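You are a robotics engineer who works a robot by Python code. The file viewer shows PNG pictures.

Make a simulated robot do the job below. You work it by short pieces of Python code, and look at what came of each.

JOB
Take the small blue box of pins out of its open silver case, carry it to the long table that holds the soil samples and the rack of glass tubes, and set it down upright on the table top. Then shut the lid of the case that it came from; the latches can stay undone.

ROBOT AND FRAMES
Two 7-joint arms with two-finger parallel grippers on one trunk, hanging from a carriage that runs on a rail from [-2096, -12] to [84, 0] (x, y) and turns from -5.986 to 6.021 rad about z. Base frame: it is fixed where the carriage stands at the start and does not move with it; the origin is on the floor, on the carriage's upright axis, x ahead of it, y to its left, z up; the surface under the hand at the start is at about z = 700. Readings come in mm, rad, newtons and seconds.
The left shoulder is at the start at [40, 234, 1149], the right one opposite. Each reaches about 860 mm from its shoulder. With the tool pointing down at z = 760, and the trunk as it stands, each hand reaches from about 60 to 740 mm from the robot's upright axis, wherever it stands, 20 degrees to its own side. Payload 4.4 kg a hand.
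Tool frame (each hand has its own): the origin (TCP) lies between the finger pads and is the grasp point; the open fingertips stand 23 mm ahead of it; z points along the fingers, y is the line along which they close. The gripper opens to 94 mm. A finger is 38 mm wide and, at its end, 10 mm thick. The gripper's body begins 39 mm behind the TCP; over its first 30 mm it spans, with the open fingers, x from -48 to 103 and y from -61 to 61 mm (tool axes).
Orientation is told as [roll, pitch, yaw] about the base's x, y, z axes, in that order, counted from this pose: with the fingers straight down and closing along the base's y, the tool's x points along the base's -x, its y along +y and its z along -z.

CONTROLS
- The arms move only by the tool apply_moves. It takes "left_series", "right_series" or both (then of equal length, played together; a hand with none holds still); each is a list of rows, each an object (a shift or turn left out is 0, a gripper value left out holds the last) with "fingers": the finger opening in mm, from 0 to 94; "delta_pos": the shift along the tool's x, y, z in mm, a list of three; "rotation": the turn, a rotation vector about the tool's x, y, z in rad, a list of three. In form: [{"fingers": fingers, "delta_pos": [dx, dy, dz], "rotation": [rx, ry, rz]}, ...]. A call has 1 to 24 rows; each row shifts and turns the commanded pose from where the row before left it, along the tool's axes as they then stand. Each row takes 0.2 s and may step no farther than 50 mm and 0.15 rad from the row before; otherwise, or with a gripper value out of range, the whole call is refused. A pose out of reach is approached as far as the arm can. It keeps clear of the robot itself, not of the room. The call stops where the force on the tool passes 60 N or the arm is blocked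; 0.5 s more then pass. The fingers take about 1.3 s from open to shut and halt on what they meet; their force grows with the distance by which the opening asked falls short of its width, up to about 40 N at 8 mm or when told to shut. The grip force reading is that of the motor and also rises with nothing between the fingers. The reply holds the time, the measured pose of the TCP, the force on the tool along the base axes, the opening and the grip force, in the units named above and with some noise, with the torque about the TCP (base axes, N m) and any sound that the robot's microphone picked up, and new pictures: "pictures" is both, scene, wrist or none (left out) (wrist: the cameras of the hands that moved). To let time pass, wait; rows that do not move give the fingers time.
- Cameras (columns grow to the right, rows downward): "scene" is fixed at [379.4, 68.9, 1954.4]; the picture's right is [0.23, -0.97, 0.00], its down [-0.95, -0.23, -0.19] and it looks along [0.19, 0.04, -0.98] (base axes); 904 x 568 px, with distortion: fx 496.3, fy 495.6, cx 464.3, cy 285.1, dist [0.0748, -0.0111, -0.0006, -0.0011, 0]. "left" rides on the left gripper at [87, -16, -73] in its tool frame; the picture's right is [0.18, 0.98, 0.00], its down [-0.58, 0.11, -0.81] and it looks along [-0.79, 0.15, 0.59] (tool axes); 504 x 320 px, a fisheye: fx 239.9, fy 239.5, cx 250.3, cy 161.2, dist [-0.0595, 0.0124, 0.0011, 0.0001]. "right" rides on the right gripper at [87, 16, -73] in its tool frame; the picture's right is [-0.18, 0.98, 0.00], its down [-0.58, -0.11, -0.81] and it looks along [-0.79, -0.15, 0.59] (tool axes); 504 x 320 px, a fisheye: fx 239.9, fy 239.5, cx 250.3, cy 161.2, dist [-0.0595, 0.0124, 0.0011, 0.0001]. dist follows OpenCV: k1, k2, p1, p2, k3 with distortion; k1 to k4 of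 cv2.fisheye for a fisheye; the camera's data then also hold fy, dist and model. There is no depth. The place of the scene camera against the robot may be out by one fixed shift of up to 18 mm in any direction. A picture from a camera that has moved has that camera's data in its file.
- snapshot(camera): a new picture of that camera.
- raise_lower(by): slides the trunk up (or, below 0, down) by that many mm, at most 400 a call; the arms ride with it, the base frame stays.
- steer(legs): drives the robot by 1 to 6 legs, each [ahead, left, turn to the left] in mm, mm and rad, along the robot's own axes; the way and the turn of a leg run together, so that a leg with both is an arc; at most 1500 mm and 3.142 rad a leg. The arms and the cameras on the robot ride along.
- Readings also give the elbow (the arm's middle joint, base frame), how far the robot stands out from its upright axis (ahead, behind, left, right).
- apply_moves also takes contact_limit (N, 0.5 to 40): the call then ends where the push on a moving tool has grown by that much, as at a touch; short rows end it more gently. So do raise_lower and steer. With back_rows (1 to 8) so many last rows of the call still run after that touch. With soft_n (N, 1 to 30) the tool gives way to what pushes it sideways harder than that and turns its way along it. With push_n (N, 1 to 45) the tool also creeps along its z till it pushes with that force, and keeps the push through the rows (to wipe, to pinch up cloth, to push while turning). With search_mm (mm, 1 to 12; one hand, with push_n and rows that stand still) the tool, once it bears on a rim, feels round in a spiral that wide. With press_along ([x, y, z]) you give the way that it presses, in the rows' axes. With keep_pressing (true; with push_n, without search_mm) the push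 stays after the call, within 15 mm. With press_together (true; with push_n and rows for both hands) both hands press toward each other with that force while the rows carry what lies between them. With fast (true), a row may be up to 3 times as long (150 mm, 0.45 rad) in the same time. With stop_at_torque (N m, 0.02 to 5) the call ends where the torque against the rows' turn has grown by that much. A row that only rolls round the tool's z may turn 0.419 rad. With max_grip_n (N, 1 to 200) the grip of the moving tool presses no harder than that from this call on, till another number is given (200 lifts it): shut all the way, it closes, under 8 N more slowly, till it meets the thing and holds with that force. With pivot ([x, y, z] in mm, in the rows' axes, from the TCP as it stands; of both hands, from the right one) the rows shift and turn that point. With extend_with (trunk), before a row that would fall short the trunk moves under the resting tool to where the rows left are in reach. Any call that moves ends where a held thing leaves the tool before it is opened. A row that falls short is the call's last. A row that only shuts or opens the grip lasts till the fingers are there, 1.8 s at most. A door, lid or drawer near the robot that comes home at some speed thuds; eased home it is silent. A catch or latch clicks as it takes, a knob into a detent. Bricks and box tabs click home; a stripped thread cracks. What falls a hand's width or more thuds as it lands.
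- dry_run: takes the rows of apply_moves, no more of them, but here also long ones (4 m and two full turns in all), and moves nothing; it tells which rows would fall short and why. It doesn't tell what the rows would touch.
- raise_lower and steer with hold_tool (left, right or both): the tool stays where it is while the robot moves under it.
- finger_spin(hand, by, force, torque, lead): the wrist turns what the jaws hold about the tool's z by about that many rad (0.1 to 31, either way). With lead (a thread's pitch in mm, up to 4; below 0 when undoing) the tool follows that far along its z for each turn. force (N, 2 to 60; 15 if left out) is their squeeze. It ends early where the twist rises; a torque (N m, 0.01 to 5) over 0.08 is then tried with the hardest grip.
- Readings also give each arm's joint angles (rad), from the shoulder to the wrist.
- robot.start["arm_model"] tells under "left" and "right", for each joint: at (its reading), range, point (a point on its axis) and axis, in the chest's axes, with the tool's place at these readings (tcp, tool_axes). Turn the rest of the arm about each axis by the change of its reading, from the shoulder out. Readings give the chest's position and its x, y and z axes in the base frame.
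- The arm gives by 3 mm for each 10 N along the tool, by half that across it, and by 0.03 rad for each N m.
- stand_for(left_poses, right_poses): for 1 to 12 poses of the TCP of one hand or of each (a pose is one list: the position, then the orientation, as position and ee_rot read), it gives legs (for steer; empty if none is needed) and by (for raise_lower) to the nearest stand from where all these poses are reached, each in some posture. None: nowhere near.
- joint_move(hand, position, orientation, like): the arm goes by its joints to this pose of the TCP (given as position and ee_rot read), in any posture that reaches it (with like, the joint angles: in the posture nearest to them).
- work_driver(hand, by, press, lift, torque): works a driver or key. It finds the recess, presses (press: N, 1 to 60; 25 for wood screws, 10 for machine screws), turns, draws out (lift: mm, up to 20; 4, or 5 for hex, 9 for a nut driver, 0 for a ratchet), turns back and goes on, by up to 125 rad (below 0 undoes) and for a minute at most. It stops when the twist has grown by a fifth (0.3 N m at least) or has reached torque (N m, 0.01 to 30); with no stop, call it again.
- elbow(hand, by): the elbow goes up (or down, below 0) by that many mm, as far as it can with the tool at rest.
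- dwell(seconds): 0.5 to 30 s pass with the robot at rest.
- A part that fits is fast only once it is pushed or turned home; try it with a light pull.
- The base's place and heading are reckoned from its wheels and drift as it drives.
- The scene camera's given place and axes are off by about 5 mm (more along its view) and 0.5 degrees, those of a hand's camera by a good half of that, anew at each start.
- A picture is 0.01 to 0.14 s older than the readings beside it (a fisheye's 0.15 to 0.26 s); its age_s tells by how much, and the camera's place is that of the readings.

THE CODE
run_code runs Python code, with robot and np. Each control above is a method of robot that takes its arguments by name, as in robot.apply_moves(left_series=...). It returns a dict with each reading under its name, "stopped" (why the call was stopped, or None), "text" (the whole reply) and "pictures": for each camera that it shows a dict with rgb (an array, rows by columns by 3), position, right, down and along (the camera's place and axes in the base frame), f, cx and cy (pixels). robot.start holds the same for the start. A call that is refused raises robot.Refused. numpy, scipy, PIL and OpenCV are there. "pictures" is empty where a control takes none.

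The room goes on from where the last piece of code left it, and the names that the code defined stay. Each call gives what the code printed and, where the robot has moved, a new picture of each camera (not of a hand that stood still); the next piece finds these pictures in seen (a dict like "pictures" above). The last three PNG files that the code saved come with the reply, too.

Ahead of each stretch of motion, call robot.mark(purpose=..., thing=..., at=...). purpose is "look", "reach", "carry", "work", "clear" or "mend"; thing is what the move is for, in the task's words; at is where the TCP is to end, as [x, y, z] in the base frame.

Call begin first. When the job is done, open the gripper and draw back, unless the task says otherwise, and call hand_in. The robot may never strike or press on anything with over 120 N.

Request:
begin()

```text
The code runs in /workdir/runs/start0.
time: 0.0
left_position: [536.6, 230.8, 1371.1]
left_ee_rot: [0.0, 0.0, 0.002]
left_force: [-0.2, -0.9, -0.4]
left_ft_torque: [0.01, -0.01, 0.0]
left_gripper_width: 93.9
left_gripper_force: 0.0
left_joint angles: [2.33, 0.501, -1.775, 1.112, -1.033, 2.011, -2.478]
left_elbow: [294.4, 385.4, 1378.5]
right_position: [540.8, -229.9, 1370.3]
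right_ee_rot: [-0.001, 0.0, 0.0]
right_force: [-0.3, 0.6, -0.4]
right_ft_torque: [-0.01, 0.02, 0.01]
right_gripper_width: 94.1
right_gripper_force: 0.1
right_joint angles: [2.323, 0.496, -1.772, 1.101, -1.04, 2.011, -2.484]
right_elbow: [298.9, -385.5, 1379.2]
trunk travel left (down, up): [-286.0, 484.0]
robot x, y, heading: [1.8, 2.1, -0.001]
stands out: [595.0, 94.0, 464.0, 462.0]
chest position: [-0.2, -0.2, 1148.2]
chest axes: [[1.0, 0.0, 0.0], [0.0, 1.0, 0.0], [0.0, 0.0, 1.0]]
at 0 s; pictures: scene, right, left
```

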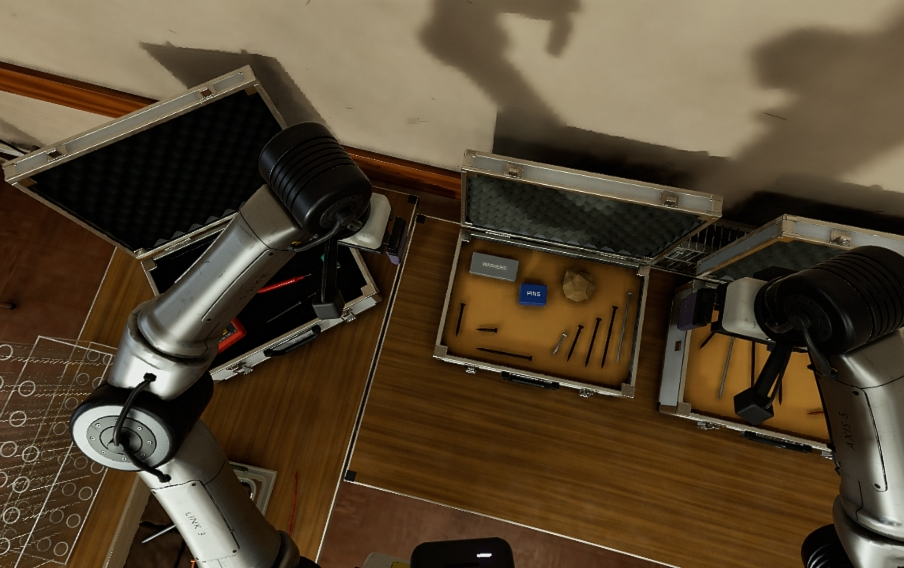

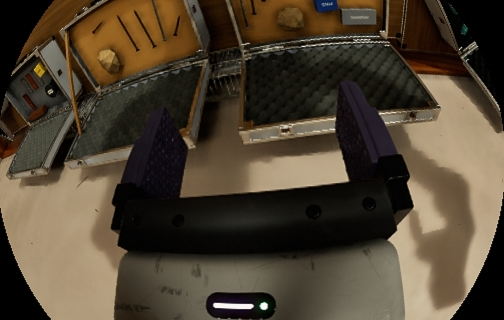

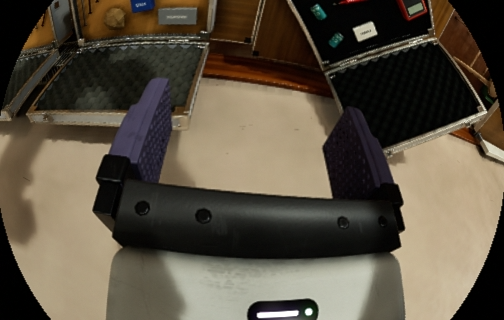

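```python
import numpy as np, cv2, json
from PIL import Image
s=robot.start
print(s.keys())
for k,v in s.items():
    if k not in('pictures','text'): print(k,v)
for c,p in s['pictures'].items():
    print(c,{k:v for k,v in p.items() if k!='rgb'})
im=s['pictures']['scene']['rgb']
Image.fromarray(im).resize((1808,1136),Image.LANCZOS).save('scene0.png')
Image.fromarray(im[130:420,420:740]).resize((1280,1160),Image.LANCZOS).save('scene0_crop.png')
print([m for m in dir(robot) if not m.startswith('_')])
```

```text
dict_keys(['stopped', 'text', 'time', 'left_position', 'left_ee_rot', 'left_force', 'left_ft_torque', 'left_gripper_width', 'left_gripper_force', 'left_joint angles', 'left_elbow', 'right_position', 'right_ee_rot', 'right_force', 'right_ft_torque', 'right_gripper_width', 'right_gripper_force', 'right_joint angles', 'right_elbow', 'trunk travel left (down, up)', 'robot x, y, heading', 'stands out', 'chest position', 'chest axes', 'pictures', 'arm_model'])
stopped None
time 0.0
left_position [536.6, 230.8, 1371.1]
left_ee_rot [0.0, 0.0, 0.002]
left_force [-0.2, -0.9, -0.4]
left_ft_torque [0.01, -0.01, 0.0]
left_gripper_width 93.9
left_gripper_force 0.0
left_joint angles [2.33, 0.501, -1.775, 1.112, -1.033, 2.011, -2.478]
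left_elbow [294.4, 385.4, 1378.5]
right_position [540.8, -229.9, 1370.3]
right_ee_rot [-0.001, 0.0, 0.0]
right_force [-0.3, 0.6, -0.4]
right_ft_torque [-0.01, 0.02, 0.01]
right_gripper_width 94.1
right_gripper_force 0.1
right_joint angles [2.323, 0.496, -1.772, 1.101, -1.04, 2.011, -2.484]
right_elbow [298.9, -385.5, 1379.2]
trunk travel left (down, up) [-286.0, 484.0]
robot x, y, heading [1.8, 2.1, -0.001]
stands out [595.0, 94.0, 464.0, 462.0]
chest position [-0.2, -0.2, 1148.2]
chest axes [[1.0, 0.0, 0.0], [0.0, 1.0, 0.0], [0.0, 0.0, 1.0]]
arm_model {'left': {'at': [2.32984, 0.50004, -1.77552, 1.1109, -1.03323, 2.00992, -2.47784], 'range': [[-1.15192, 2.96706], [-0.40143, 2.56563], [-2.56563, 2.56563], [0.03491, 2.51327], [-2.86234, 2.86234], [-2.00713, 2.00713], [-3.00197, 3.00197]], 'point': [[40.0, 161.4, 0.0], [40.0, 234.3, 0.0], [111.5, 288.2, 67.9], [293.5, 387.1, 231.7], [378.9, 354.4, 290.5], [536.8, 231.1, 384.6], [536.8, 231.1, 329.6]], 'axis': [[0.0, -1.0, 0.0], [-0.6882, 0.0, 0.7255], [-0.6367, -0.4795, -0.6039], [0.6031, 0.1785, -0.7775], [-0.7132, 0.5572, -0.4253], [0.6157, 0.788, -0.0001], [-0.0001, 0.0002, 1.0]], 'slides': [False, False, False, False, False, False, False], 'tcp': [536.8, 231.0, 222.6], 'tool_axes': [[-1.0, -0.0005, -0.0001], [-0.0005, 1.0, -0.0002], [0.0001, -0.0002, -1.0]]}, 'right': {'at': [2.32251, 0.49585, -1.77221, 1.10113, -1.04057, 2.00992, -2.48378], 'range': [[-1.15192, 2.96706], [-0.40143, 2.56563], [-2.56563, 2.56563], [0.03491, 2.51327], [-2.86234, 2.86234], [-2.00713, 2.00713], [-3.00197, 3.00197]], 'point': [[40.0, -161.4, 0.0], [40.0, -234.4, 0.0], [112.2, -287.8, 67.5], [295.6, -385.6, 230.4], [381.3, -353.4, 289.0], [539.9, -230.9, 383.1], [539.9, -230.9, 328.1]], 'axis': [[0.0, -1.0, 0.0], [0.6829, 0.0, -0.7305], [0.6426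, -0.4757, 0.6007], [-0.5996, 0.1759, 0.7807], [0.7162, 0.5533, 0.4254], [-0.6113, 0.7914, 0.0], [0.0002, 0.0001, -1.0]], 'slides': [False, False, False, False, False, False, False], 'tcp': [539.9, -230.9, 221.1], 'tool_axes': [[-1.0, 0.0, -0.0002], [0.0, 1.0, 0.0001], [0.0002, 0.0001, -1.0]]}}
scene {'position': array([ 379.4,   68.9, 1954.4]), 'right': array([ 0.2344, -0.9721,  0.    ]), 'down': array([-0.9542, -0.2301, -0.191 ]), 'along': array([ 0.1856,  0.0448, -0.9816]), 'f': 496.3, 'cx': 464.3, 'cy': 285.1, 'fy': 495.6, 'dist': array([ 0.0748, -0.0111, -0.0006, -0.0011,  0.    ]), 'model': 'radial', 'age_s': 0.048}
right {'position': array([ 453.7, -216.3, 1443.1]), 'right': array([1.833e-01, 9.831e-01, 1.000e-04]), 'down': array([ 0.5823, -0.1087,  0.8057]), 'along': array([ 0.792 , -0.1475, -0.5924]), 'f': 239.9, 'cx': 250.3, 'cy': 161.2, 'fy': 239.5, 'dist': array([-0.0595,  0.0124,  0.0011,  0.0001]), 'model': 'fisheye', 'age_s': 0.178}
left {'position': array([ 449.2,  213.9, 1444.5]), 'right': array([-1.852e-01,  9.827e-01,  5.000e-04]), 'down': array([0.5805, 0.109 , 0.8069]), 'along': array([ 0.7929,  0.1498, -0.5907]), 'f': 239.9, 'cx': 250.3, 'cy': 161.2, 'fy': 239.5, 'dist': array([-0.0595,  0.0124,  0.0011,  0.0001]), 'model': 'fisheye', 'age_s': 0.167}
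['Refused', 'start']
at 0 s; pictures: scene0.png, scene0_crop.png
```

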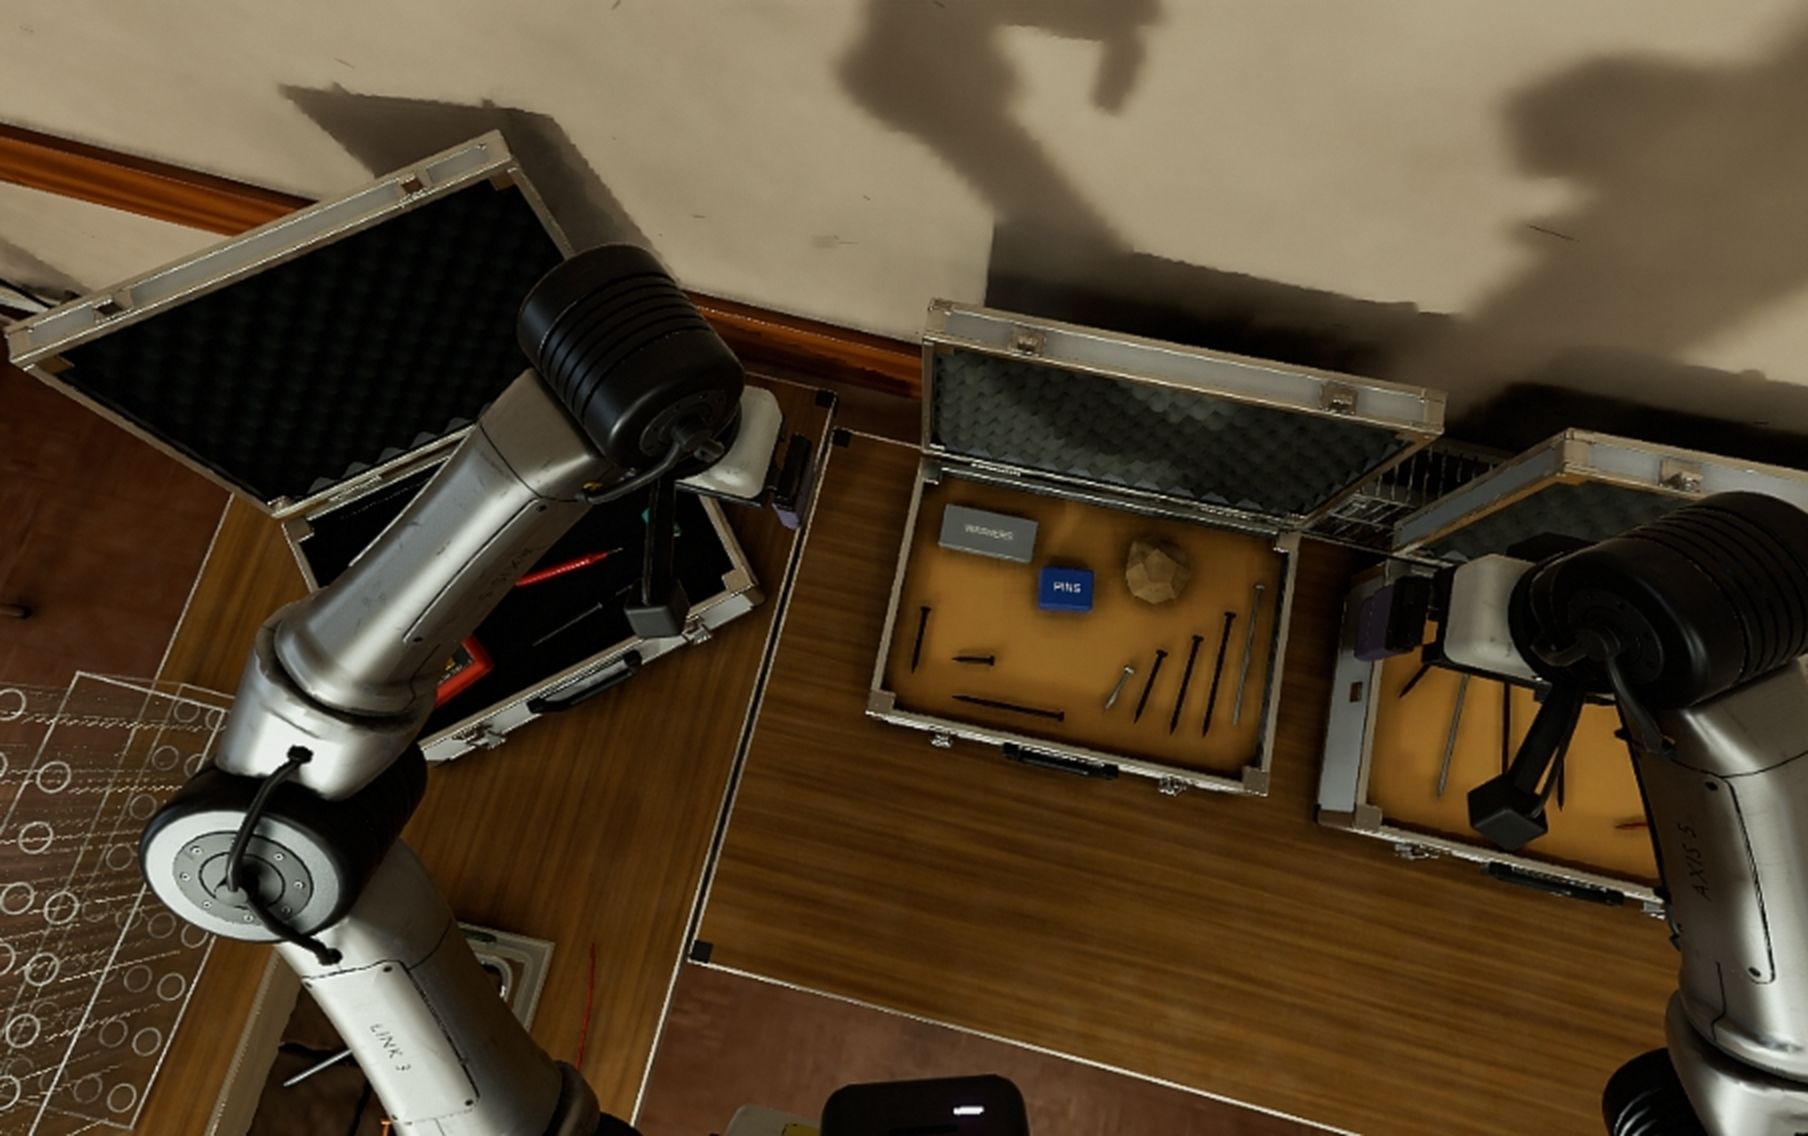

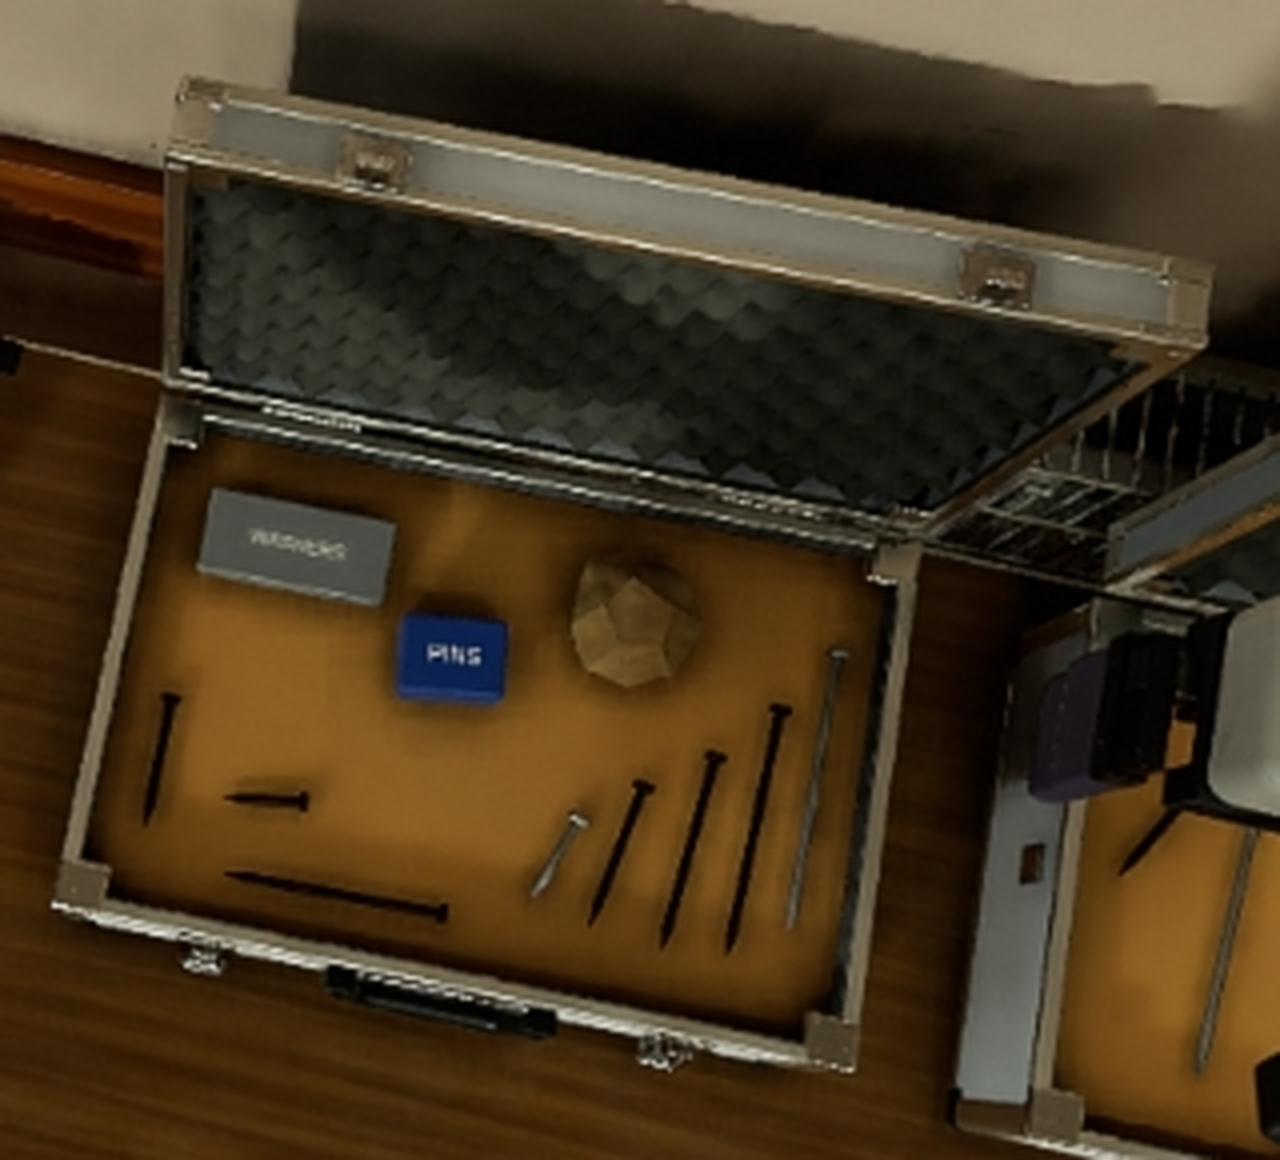

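```python
from scipy.spatial.transform import Rotation as Rot
def Kof(p): return np.array([[p['f'],0,p['cx']],[0,p.get('fy',p['f']),p['cy']],[0,0,1.]])
def Rof(p): return np.array([p['right'],p['down'],p['along']]).T
def ray(p,uv):
    a=np.array(uv,float).reshape(-1,1,2)
    if p.get('model')=='fisheye': n=cv2.fisheye.undistortPoints(a,Kof(p),np.array(p['dist'],float))
    else: n=cv2.undistortPoints(a,Kof(p),np.array(p['dist'],float))
    d=Rof(p)@np.array([n[0,0,0],n[0,0,1],1.]); return np.array(p['position'],float),d/np.linalg.norm(d)
def onz(p,uv,z):
    o,d=ray(p,uv); return o+d*(z-o[2])/d[2]
def proj(p,X):
    X=np.array(X,float).reshape(-1,3); c=(X-p['position'])@Rof(p)
    if p.get('model')=='fisheye':
        r=np.hypot(c[:,0],c[:,1]); th=np.arctan2(r,c[:,2]); k=p['dist']
        td=th*(1+k[0]*th**2+k[1]*th**4+k[2]*th**6+k[3]*th**8)
        return np.stack([p['f']*td*c[:,0]/np.maximum(r,1e-9)+p['cx'],p['fy']*td*c[:,1]/np.maximum(r,1e-9)+p['cy']],1)
    uv,_=cv2.projectPoints(c,np.zeros(3),np.zeros(3),Kof(p),np.array(p['dist'],float)); return uv.reshape(-1,2)
def tri(obs):
    A=np.zeros((3,3));b=np.zeros(3);rs=[]
    for p,uv in obs:
        o,d=ray(p,uv);M=np.eye(3)-np.outer(d,d);A+=M;b+=M@o;rs.append((o,M))
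    X=np.linalg.solve(A,b); return X.round(1),[round(float(np.linalg.norm(M@(X-o))),1) for o,M in rs]
def crop(p,box,sc,name,gain=1.0,grid=10):
    x0,y0,x1,y1=box
    im=p['rgb'][y0:y1,x0:x1].astype(float)
    im=(255*(im/255)**(1/gain)).clip(0,255).astype(np.uint8)
    im=cv2.resize(im,None,fx=sc,fy=sc,interpolation=cv2.INTER_CUBIC)
    if grid:
        for x in range((x0//grid+1)*grid,x1,grid):
            X=int((x-x0+.5)*sc); cv2.line(im,(X,0),(X,8),(0,255,0),1)
            if x%(2*grid)==0: cv2.putText(im,str(x),(X-12,20),0,0.4,(0,255,0),1)
        for y in range((y0//grid+1)*grid,y1,grid):
            Y=int((y-y0+.5)*sc); cv2.line(im,(0,Y),(8,Y),(0,255,0),1)
            if y%(2*grid)==0: cv2.putText(im,str(y),(10,Y+4),0,0.4,(0,255,0),1)
    Image.fromarray(im).save(name); return im
def unc(box,sc,xy): return (box[0]+(xy[0]+.5)/sc-.5, box[1]+(xy[1]+.5)/sc-.5)
P0=s['pictures']
crop(P0['right'],(210,0,460,160),6,'r0.png',1.4)
crop(P0['left'],(10,0,270,150),6,'l0.png',1.4)
```

```text
at 0 s; pictures: r0.png, l0.png
```

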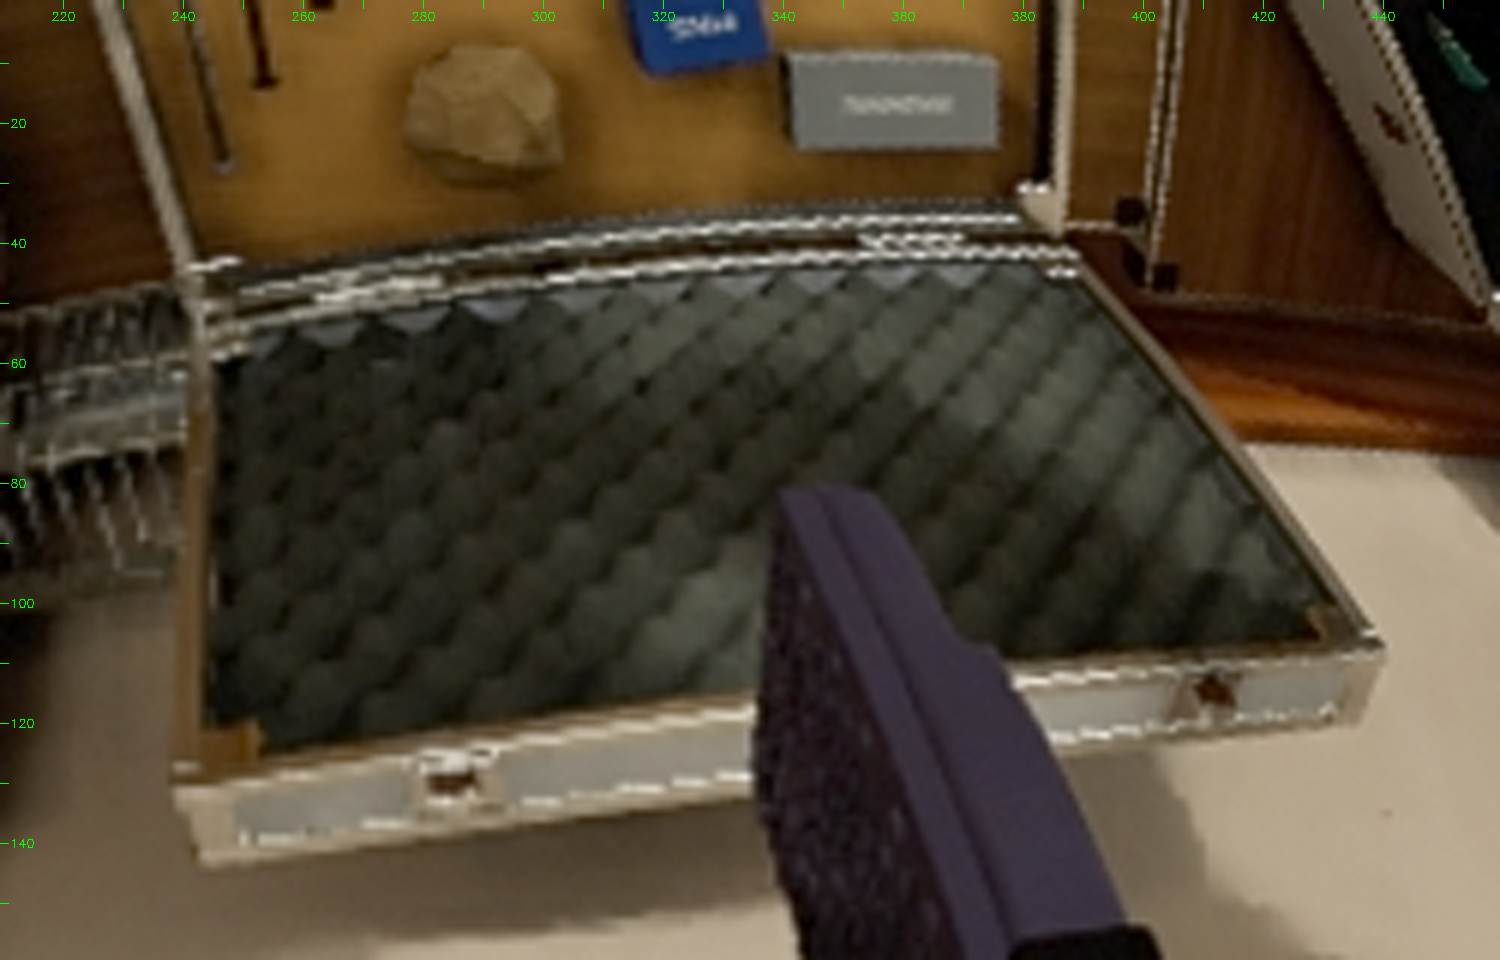

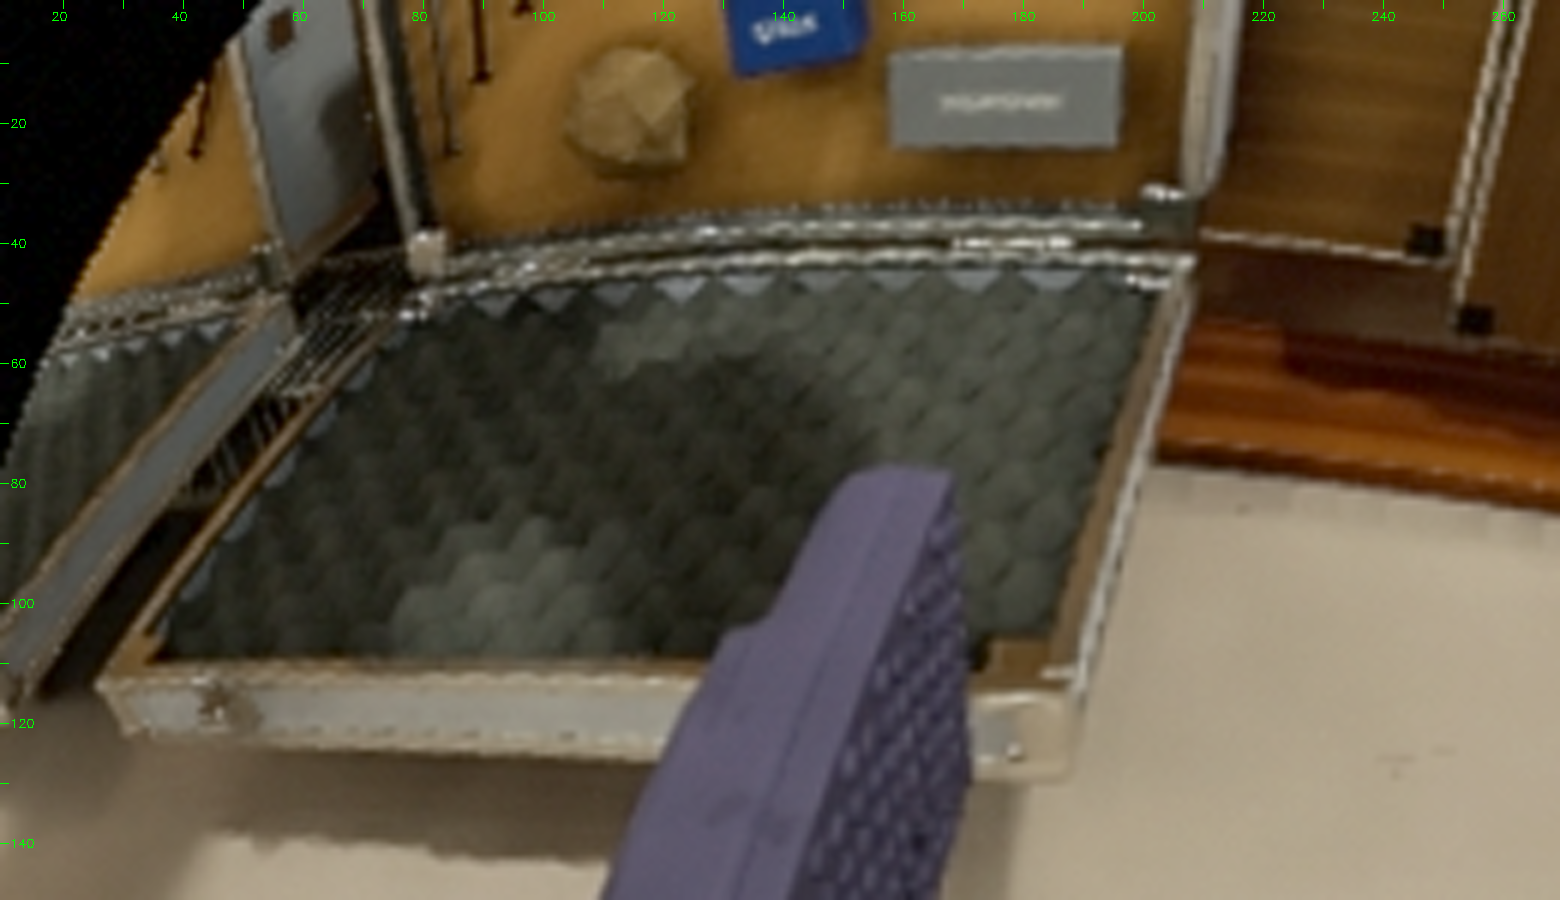

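```python
R_=lambda x,y:(P0['right'],unc((210,0),6,(x,y)))
L_=lambda x,y:(P0['left'],unc((10,0),6,(x,y)))
S_=lambda x,y:(P0['scene'],unc((420,130),4,(x,y)))
pts={'pins txt':[R_(703,24),L_(785,28),S_(454,655)],
'pins far-right':[R_(648,76),L_(735,79),S_(508,620)],
'pins far-left':[R_(768,61),L_(856,60),S_(403,614)],
'wash txt':[R_(897,104),L_(1001,101),S_(297,546)],
'wash far-right':[R_(795,150),L_(892,148),S_(396,523)],
'wash far-left':[R_(999,149),L_(1118,148),S_(213,488)],
'wash near-right':[R_(790,56),L_(890,55),S_(382,603)],
'lid top right in':[R_(175,790),L_(98,683),S_(1207,342)],
'lid top right out':[R_(198,866),L_(127,738),S_(1214,266)],
'lid top left in':[R_(1386,645),L_(1085,695),S_(166,153)],
'lid top left out':[R_(1360,723),L_(1068,780),S_(181,78)],
'table corner':[R_(1130,212),L_(1425,241),(P0['scene'],(420.7,218.5))],
'table2 corner':[R_(1165,277),L_(1474,321),(P0['scene'],(412,199))],
'hinge L':[R_(912,240),L_(1012,243),S_(312,418)],
'hinge R':[R_(378,292),L_(540,267),S_(770,503)],
'lid low left':[R_(1078,257),L_(1195,262),S_(165,380)],
'nail head':[R_(224,165),L_(449,152),S_(838,654)],
'nail2 head':[R_(265,84),L_(482,77),S_(779,709)],
}
for k,v in pts.items(): print(k,tri(v[:2]),tri(v))
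for k,uv in {'front left':(55,905),'front right':(855,1070),'back right':(918,545),'back left':(165,400)}.items():
    print(k,[onz(*S_(*uv),z).round() for z in (760,780,800)])
for uv in [(345,480),(680,567),(417,214)]: print(onz(P0['scene'],uv,700))
```

```text
pins txt (array([633.5, -49.4, 829.2]), [1.2, 1.2]) (array([624.9, -45.2, 832. ]), [10.1, 6.5, 16.4])
pins far-right (array([659.2, -76.1, 828.9]), [1.3, 1.3]) (array([650.8, -71.4, 832.4]), [9.9, 5.8, 15.4])
pins far-left (array([654.9, -17. , 820.5]), [1.6, 1.6]) (array([645. , -12.7, 824.2]), [11.5, 6.9, 18.1])
wash txt (array([679.8,  52. , 810.9]), [1.6, 1.6]) (array([671. ,  55.9, 813.7]), [10.6, 6.3, 16.7])
wash far-right (array([705.8,  -1.5, 811.7]), [1.5, 1.5]) (array([696.8,   2.6, 815.8]), [10.3, 5.6, 15.7])
wash far-left (array([702. , 109.5, 811.1]), [1.7, 1.7]) (array([693.3, 112.8, 813.9]), [10.4, 5.9, 16.1])
wash near-right (array([655.3,  -3.2, 811.5]), [1.4, 1.4]) (array([6.475e+02, 7.000e-01, 8.139e+02]), [9.5, 5.7, 15.0])
lid top right in (array([ 775.6, -298.5, 1129.2]), [0.5, 0.5]) (array([ 764. , -292.2, 1134.6]), [5.5, 6.7, 8.8])
lid top right out (array([ 810.3, -298.5, 1130.2]), [0.7, 0.7]) (array([ 797.4, -290.8, 1136.1]), [7.2, 5.7, 8.8])
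lid top left in (array([ 765.1,  158.6, 1117.8]), [0.3, 0.3]) (array([ 754.9,  158.9, 1121.2]), [8.2, 4.8, 11.5])
lid top left out (array([ 798.4,  154.1, 1125.2]), [1.0, 1.0]) (array([ 788. ,  156.5, 1128.1]), [9.8, 4.1, 13.1])
table corner (array([783.4, 266.2, 699.3]), [1.5, 1.5]) (array([777. , 271. , 698.9]), [9.2, 6.7, 15.6])
table2 corner (array([831.2, 303.5, 696.8]), [0.8, 0.8]) (array([824.4, 307.7, 697.4]), [8.6, 6.8, 15.2])
hinge L (array([755.5,  61.5, 814.8]), [1.2, 1.2]) (array([746.2,  65.1, 819.2]), [9.8, 5.6, 15.0])
hinge R (array([ 766. , -210.3,  817.2]), [1.9, 1.9]) (array([ 754.9, -204.2,  825.8]), [10.2, 4.4, 13.2])
lid low left (array([753.9, 153.3, 828.1]), [2.6, 2.6]) (array([744.9, 155.7, 831.9]), [10.7, 4.2, 14.7])
nail head (array([ 692.6, -270.3,  803.8]), [0.5, 0.5]) (array([ 681.3, -262.5,  813.1]), [10.4, 6.8, 15.8])
nail2 head (array([ 653.4, -244.4,  799.6]), [2.3, 2.3]) (array([ 643.2, -237.4,  807.1]), [11.8, 5.3, 16.5])
front left [array([421., 155., 760.]), array([420., 153., 780.]), array([419., 152., 800.])]
front right [array([ 439., -321.,  760.]), array([ 438., -315.,  780.]), array([ 437., -308.,  800.])]
back right [array([ 758., -305.,  760.]), array([ 752., -299.,  780.]), array([ 745., -293.,  800.])]
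back left [array([741., 165., 760.]), array([735., 163., 780.]), array([729., 162., 800.])]
[ 94.59166138 289.47319208 700.        ]
[ 100.34180202 -498.94430587  700.        ]
[773.55368165 292.49584808 700.        ]
at 0 s; pictures: none, as the robot has not moved
```

```python
def avg(cam,n=6):
    ps=[robot.snapshot(camera=cam)['pictures'][cam] for _ in range(n)]
    p=dict(ps[-1]); p['rgb']=np.mean([q['rgb'].astype(float) for q in ps],0).round().astype(np.uint8)
    for k in('position','right','down','along'): p[k]=np.mean([q[k] for q in ps],0)
    return p
A0={c:avg(c) for c in('scene','left','right')}
for c in A0: print(c,A0[c]['position'],A0[c]['along'])
crop(A0['scene'],(0,250,360,568),4,'a.png',1.5)
crop(A0['left'],(280,0,504,180),6,'b.png',1.5)
crop(A0['scene'],(460,240,610,330),10,'c.png',1.5)
```

```text
scene [ 379.4   68.9 1954.4] [ 0.1856  0.0448 -0.9816]
left [ 449.2  213.9 1444.5] [ 0.7929  0.1498 -0.5907]
right [ 453.7 -216.3 1443.1] [ 0.792  -0.1475 -0.5924]
at 0 s; pictures: a.png, b.png, c.png
```

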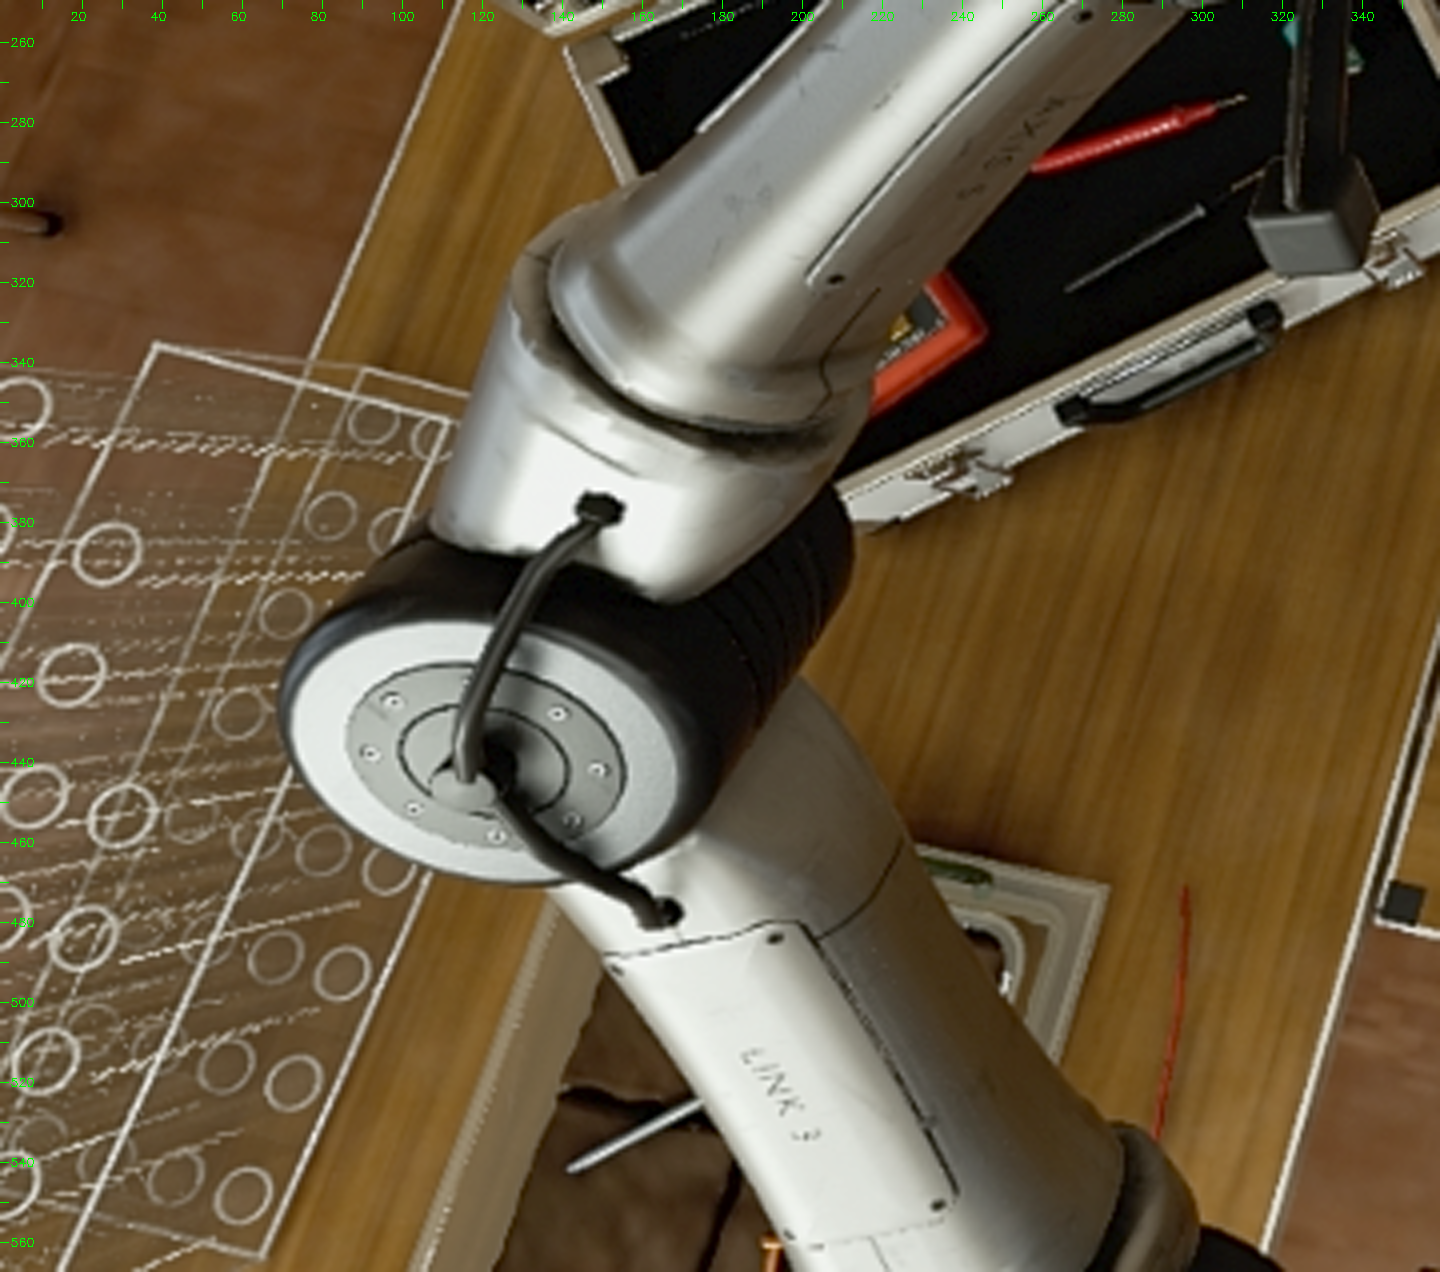

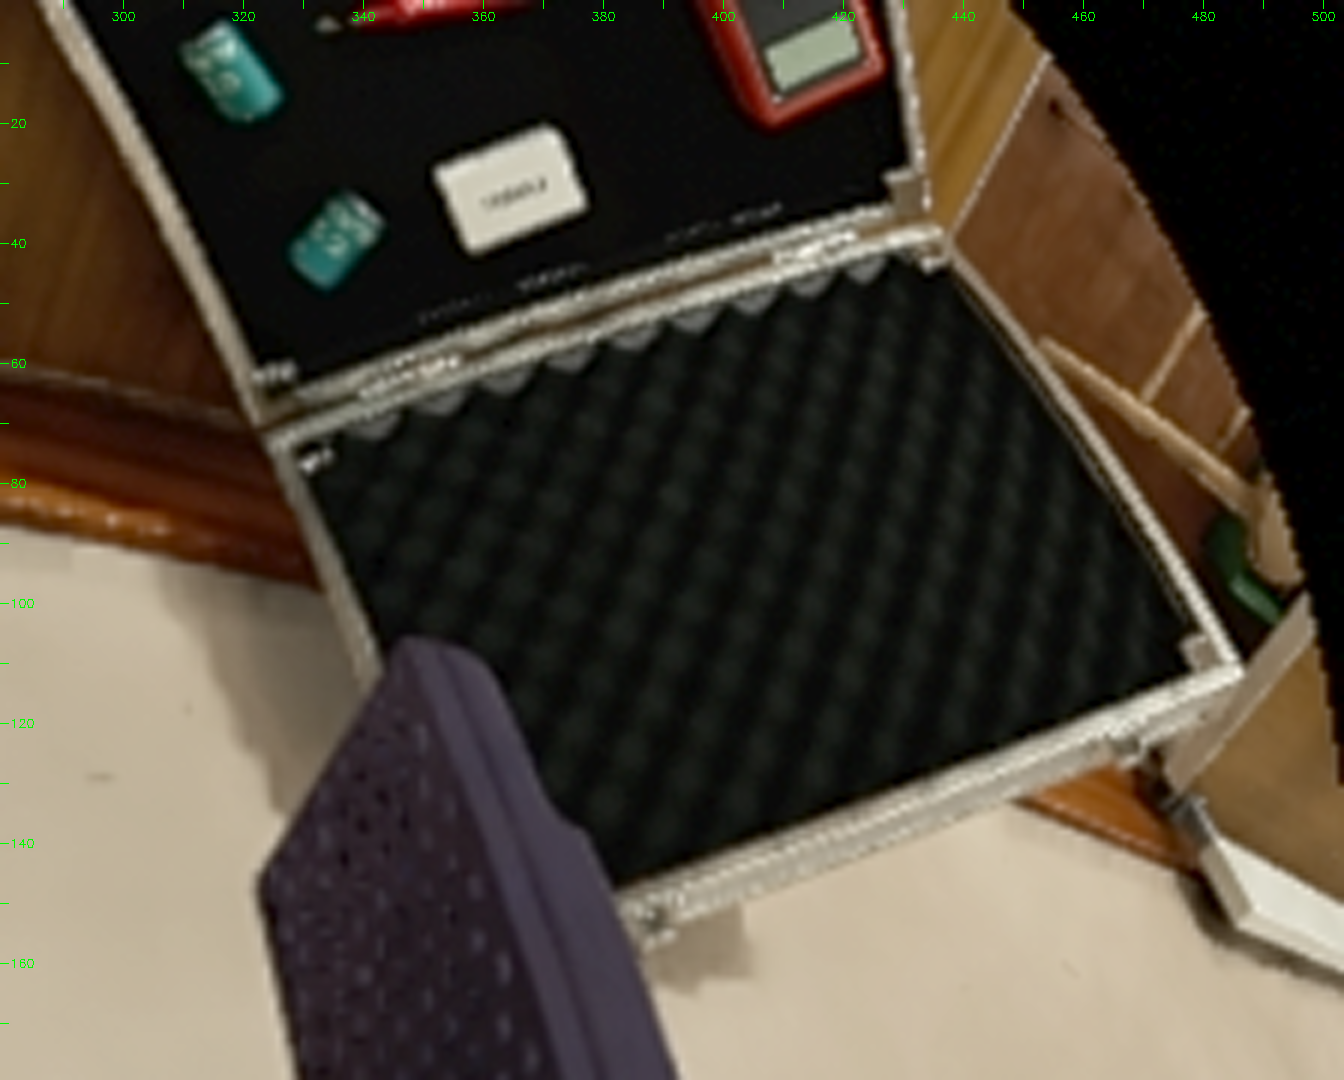

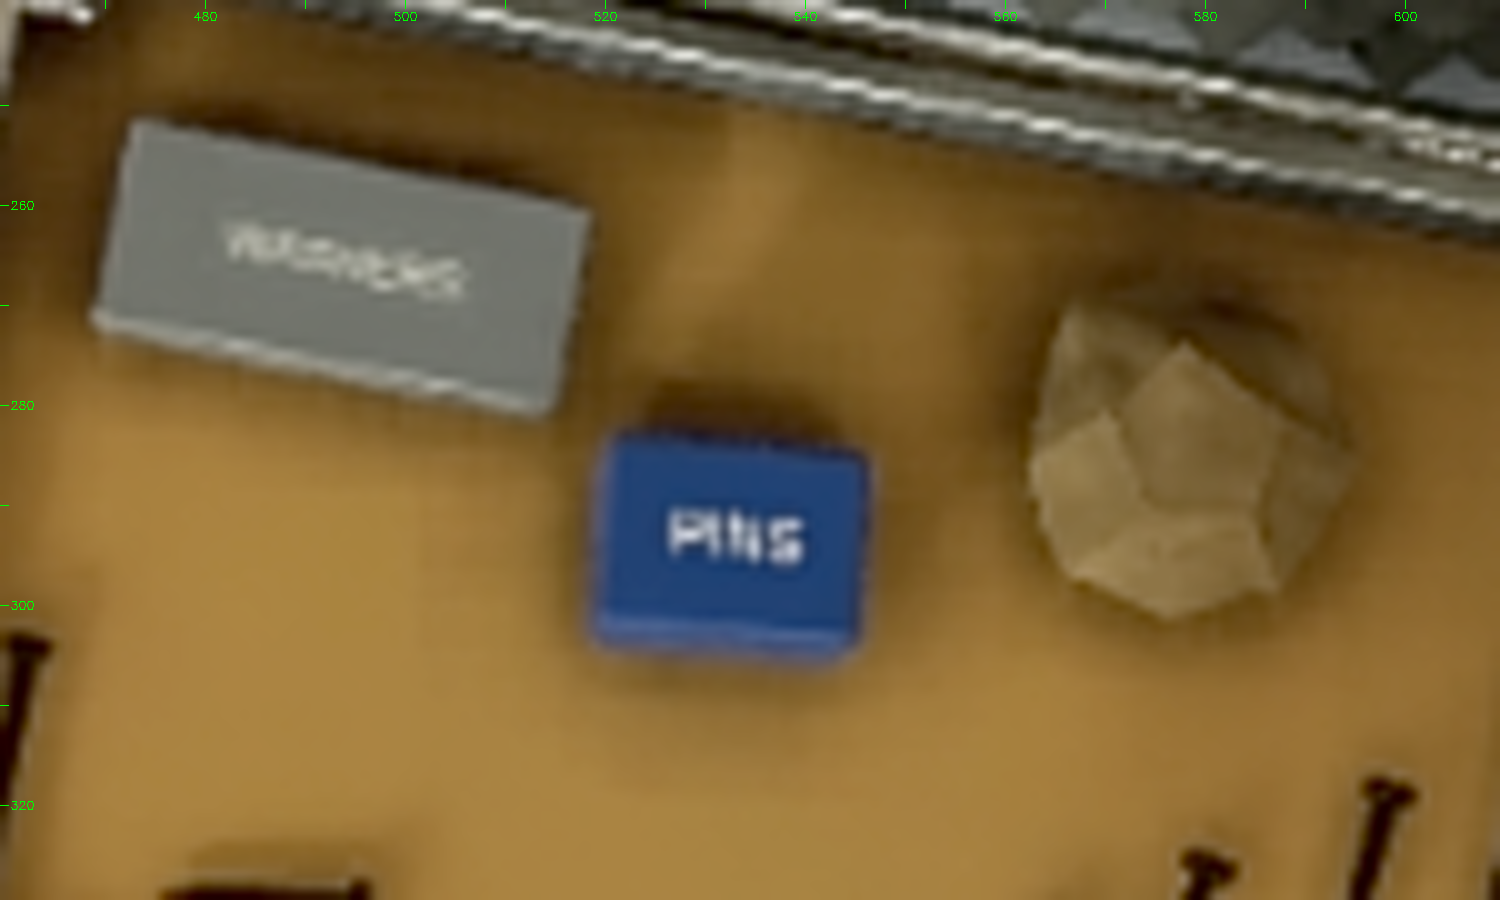

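```python
from scipy.optimize import least_squares
def adj(p,x):
    q=dict(p); Rm=Rot.from_rotvec(x[3:6]).as_matrix()
    q['position']=p['position']+x[:3]
    for k in('right','down','along'): q[k]=Rm@p[k]
    return q
names=list(pts); X0=np.array([tri(pts[k][:2])[0] for k in names])
def res(x):
    cams=[adj(P0['right'],x[0:6]),adj(P0['left'],x[6:12]),adj(P0['scene'],x[12:18])]
    X=x[18:].reshape(-1,3); r=[]
    for j,c in enumerate(cams):
        r+=list(((proj(c,X)-np.array([pts[k][j][1] for k in names]))/0.6).ravel())
    r+=list(x[0:3]/2.5)+list(x[3:6]/0.004)+list(x[6:9]/2.5)+list(x[9:12]/0.004)+list(x[12:15]/11)+list(x[15:18]/0.007)
    r+=[(X[names.index('table corner'),2]-701)/4]
    return np.array(r)
sol=least_squares(res,np.r_[np.zeros(18),X0.ravel()],loss='soft_l1',x_scale=np.r_[[1,1,1,.002,.002,.002]*3,np.ones(X0.size)])
np.set_printoptions(suppress=True,precision=3,linewidth=150)
print(sol.x[:18].reshape(3,6),np.sqrt(np.mean(sol.fun**2)))
for k,X in zip(names,sol.x[18:].reshape(-1,3)): print(k,X.round(1))
SC=sol.x[12:18].copy()
sc=adj(A0['scene'],SC)
def ortho(p,z,xr,yr,k,name,gain=1.4,step=50):
    xs=np.arange(xr[1],xr[0],-1/k); ys=np.arange(yr[1],yr[0],-1/k)
    G=np.stack([*np.meshgrid(xs,ys,indexing='ij'),np.full((len(xs),len(ys)),z)],-1)
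    uv=proj(p,G.reshape(-1,3)).reshape(len(xs),len(ys),2).astype(np.float32)
    im=cv2.remap(p['rgb'],uv[...,0],uv[...,1],cv2.INTER_CUBIC)
    im=(255*(im/255.)**(1/gain)).astype(np.uint8)
    for x in range(int(np.ceil(xr[0]/step)*step),xr[1],step):
        cv2.putText(im,str(x),(2,int((xr[1]-x)*k)+4),0,0.4,(0,255,0),1)
        for y in range(int(np.ceil(yr[0]/step)*step),yr[1],step):
            cv2.circle(im,(int((yr[1]-y)*k),int((xr[1]-x)*k)),1,(0,255,0),-1)
    for y in range(int(np.ceil(yr[0]/step)*step),yr[1],step): cv2.putText(im,str(y),(int((yr[1]-y)*k)-12,12),0,0.4,(0,255,0),1)
    Image.fromarray(im).save(name); return im
ortho(sc,700,(-250,900),(-400,1100),1,'a.png')
ortho(sc,815,(380,820),(-350,200),2.5,'b.png')
for uv in [(612,432),(870,452),(860,632),(597,610)]:
    print(onz(sc,unc((460,240),10,uv),829))
```

```text
[[-1.679  0.325  1.275  0.001  0.001  0.   ]
 [ 0.988 -0.319 -0.672  0.002 -0.001  0.001]
 [16.72  -0.106 -3.174 -0.009 -0.004  0.001]] 0.5185800908341595
pins txt [632.8 -47.8 828.6]
pins far-right [659.7 -74.2 827.2]
pins far-left [652.9 -15.  820.7]
wash txt [678.6  53.9 811.2]
wash far-right [705.6   0.4 811.1]
wash far-left [700.7 110.8 812.2]
wash near-right [655.7  -1.7 810.6]
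lid top right in [ 779.7 -300.4 1125.6]
lid top right out [ 814.1 -298.8 1126.8]
lid top left in [ 762.8  158.  1119.9]
lid top left out [ 796.3  155.8 1126.7]
table corner [783.9 268.4 700.1]
table2 corner [832.2 305.4 696.5]
hinge L [755.4  63.2 814.7]
hinge R [ 768.1 -210.   813.7]
lid low left [752.6 153.8 829.9]
nail head [ 692.4 -269.   801.3]
nail2 head [ 653.2 -242.9  796.8]
[649.707 -14.636 829.   ]
[659.204 -73.373 829.   ]
[617.478 -79.747 829.   ]
[608.179 -20.225 829.   ]
at 0 s; pictures: a.png, b.png
```

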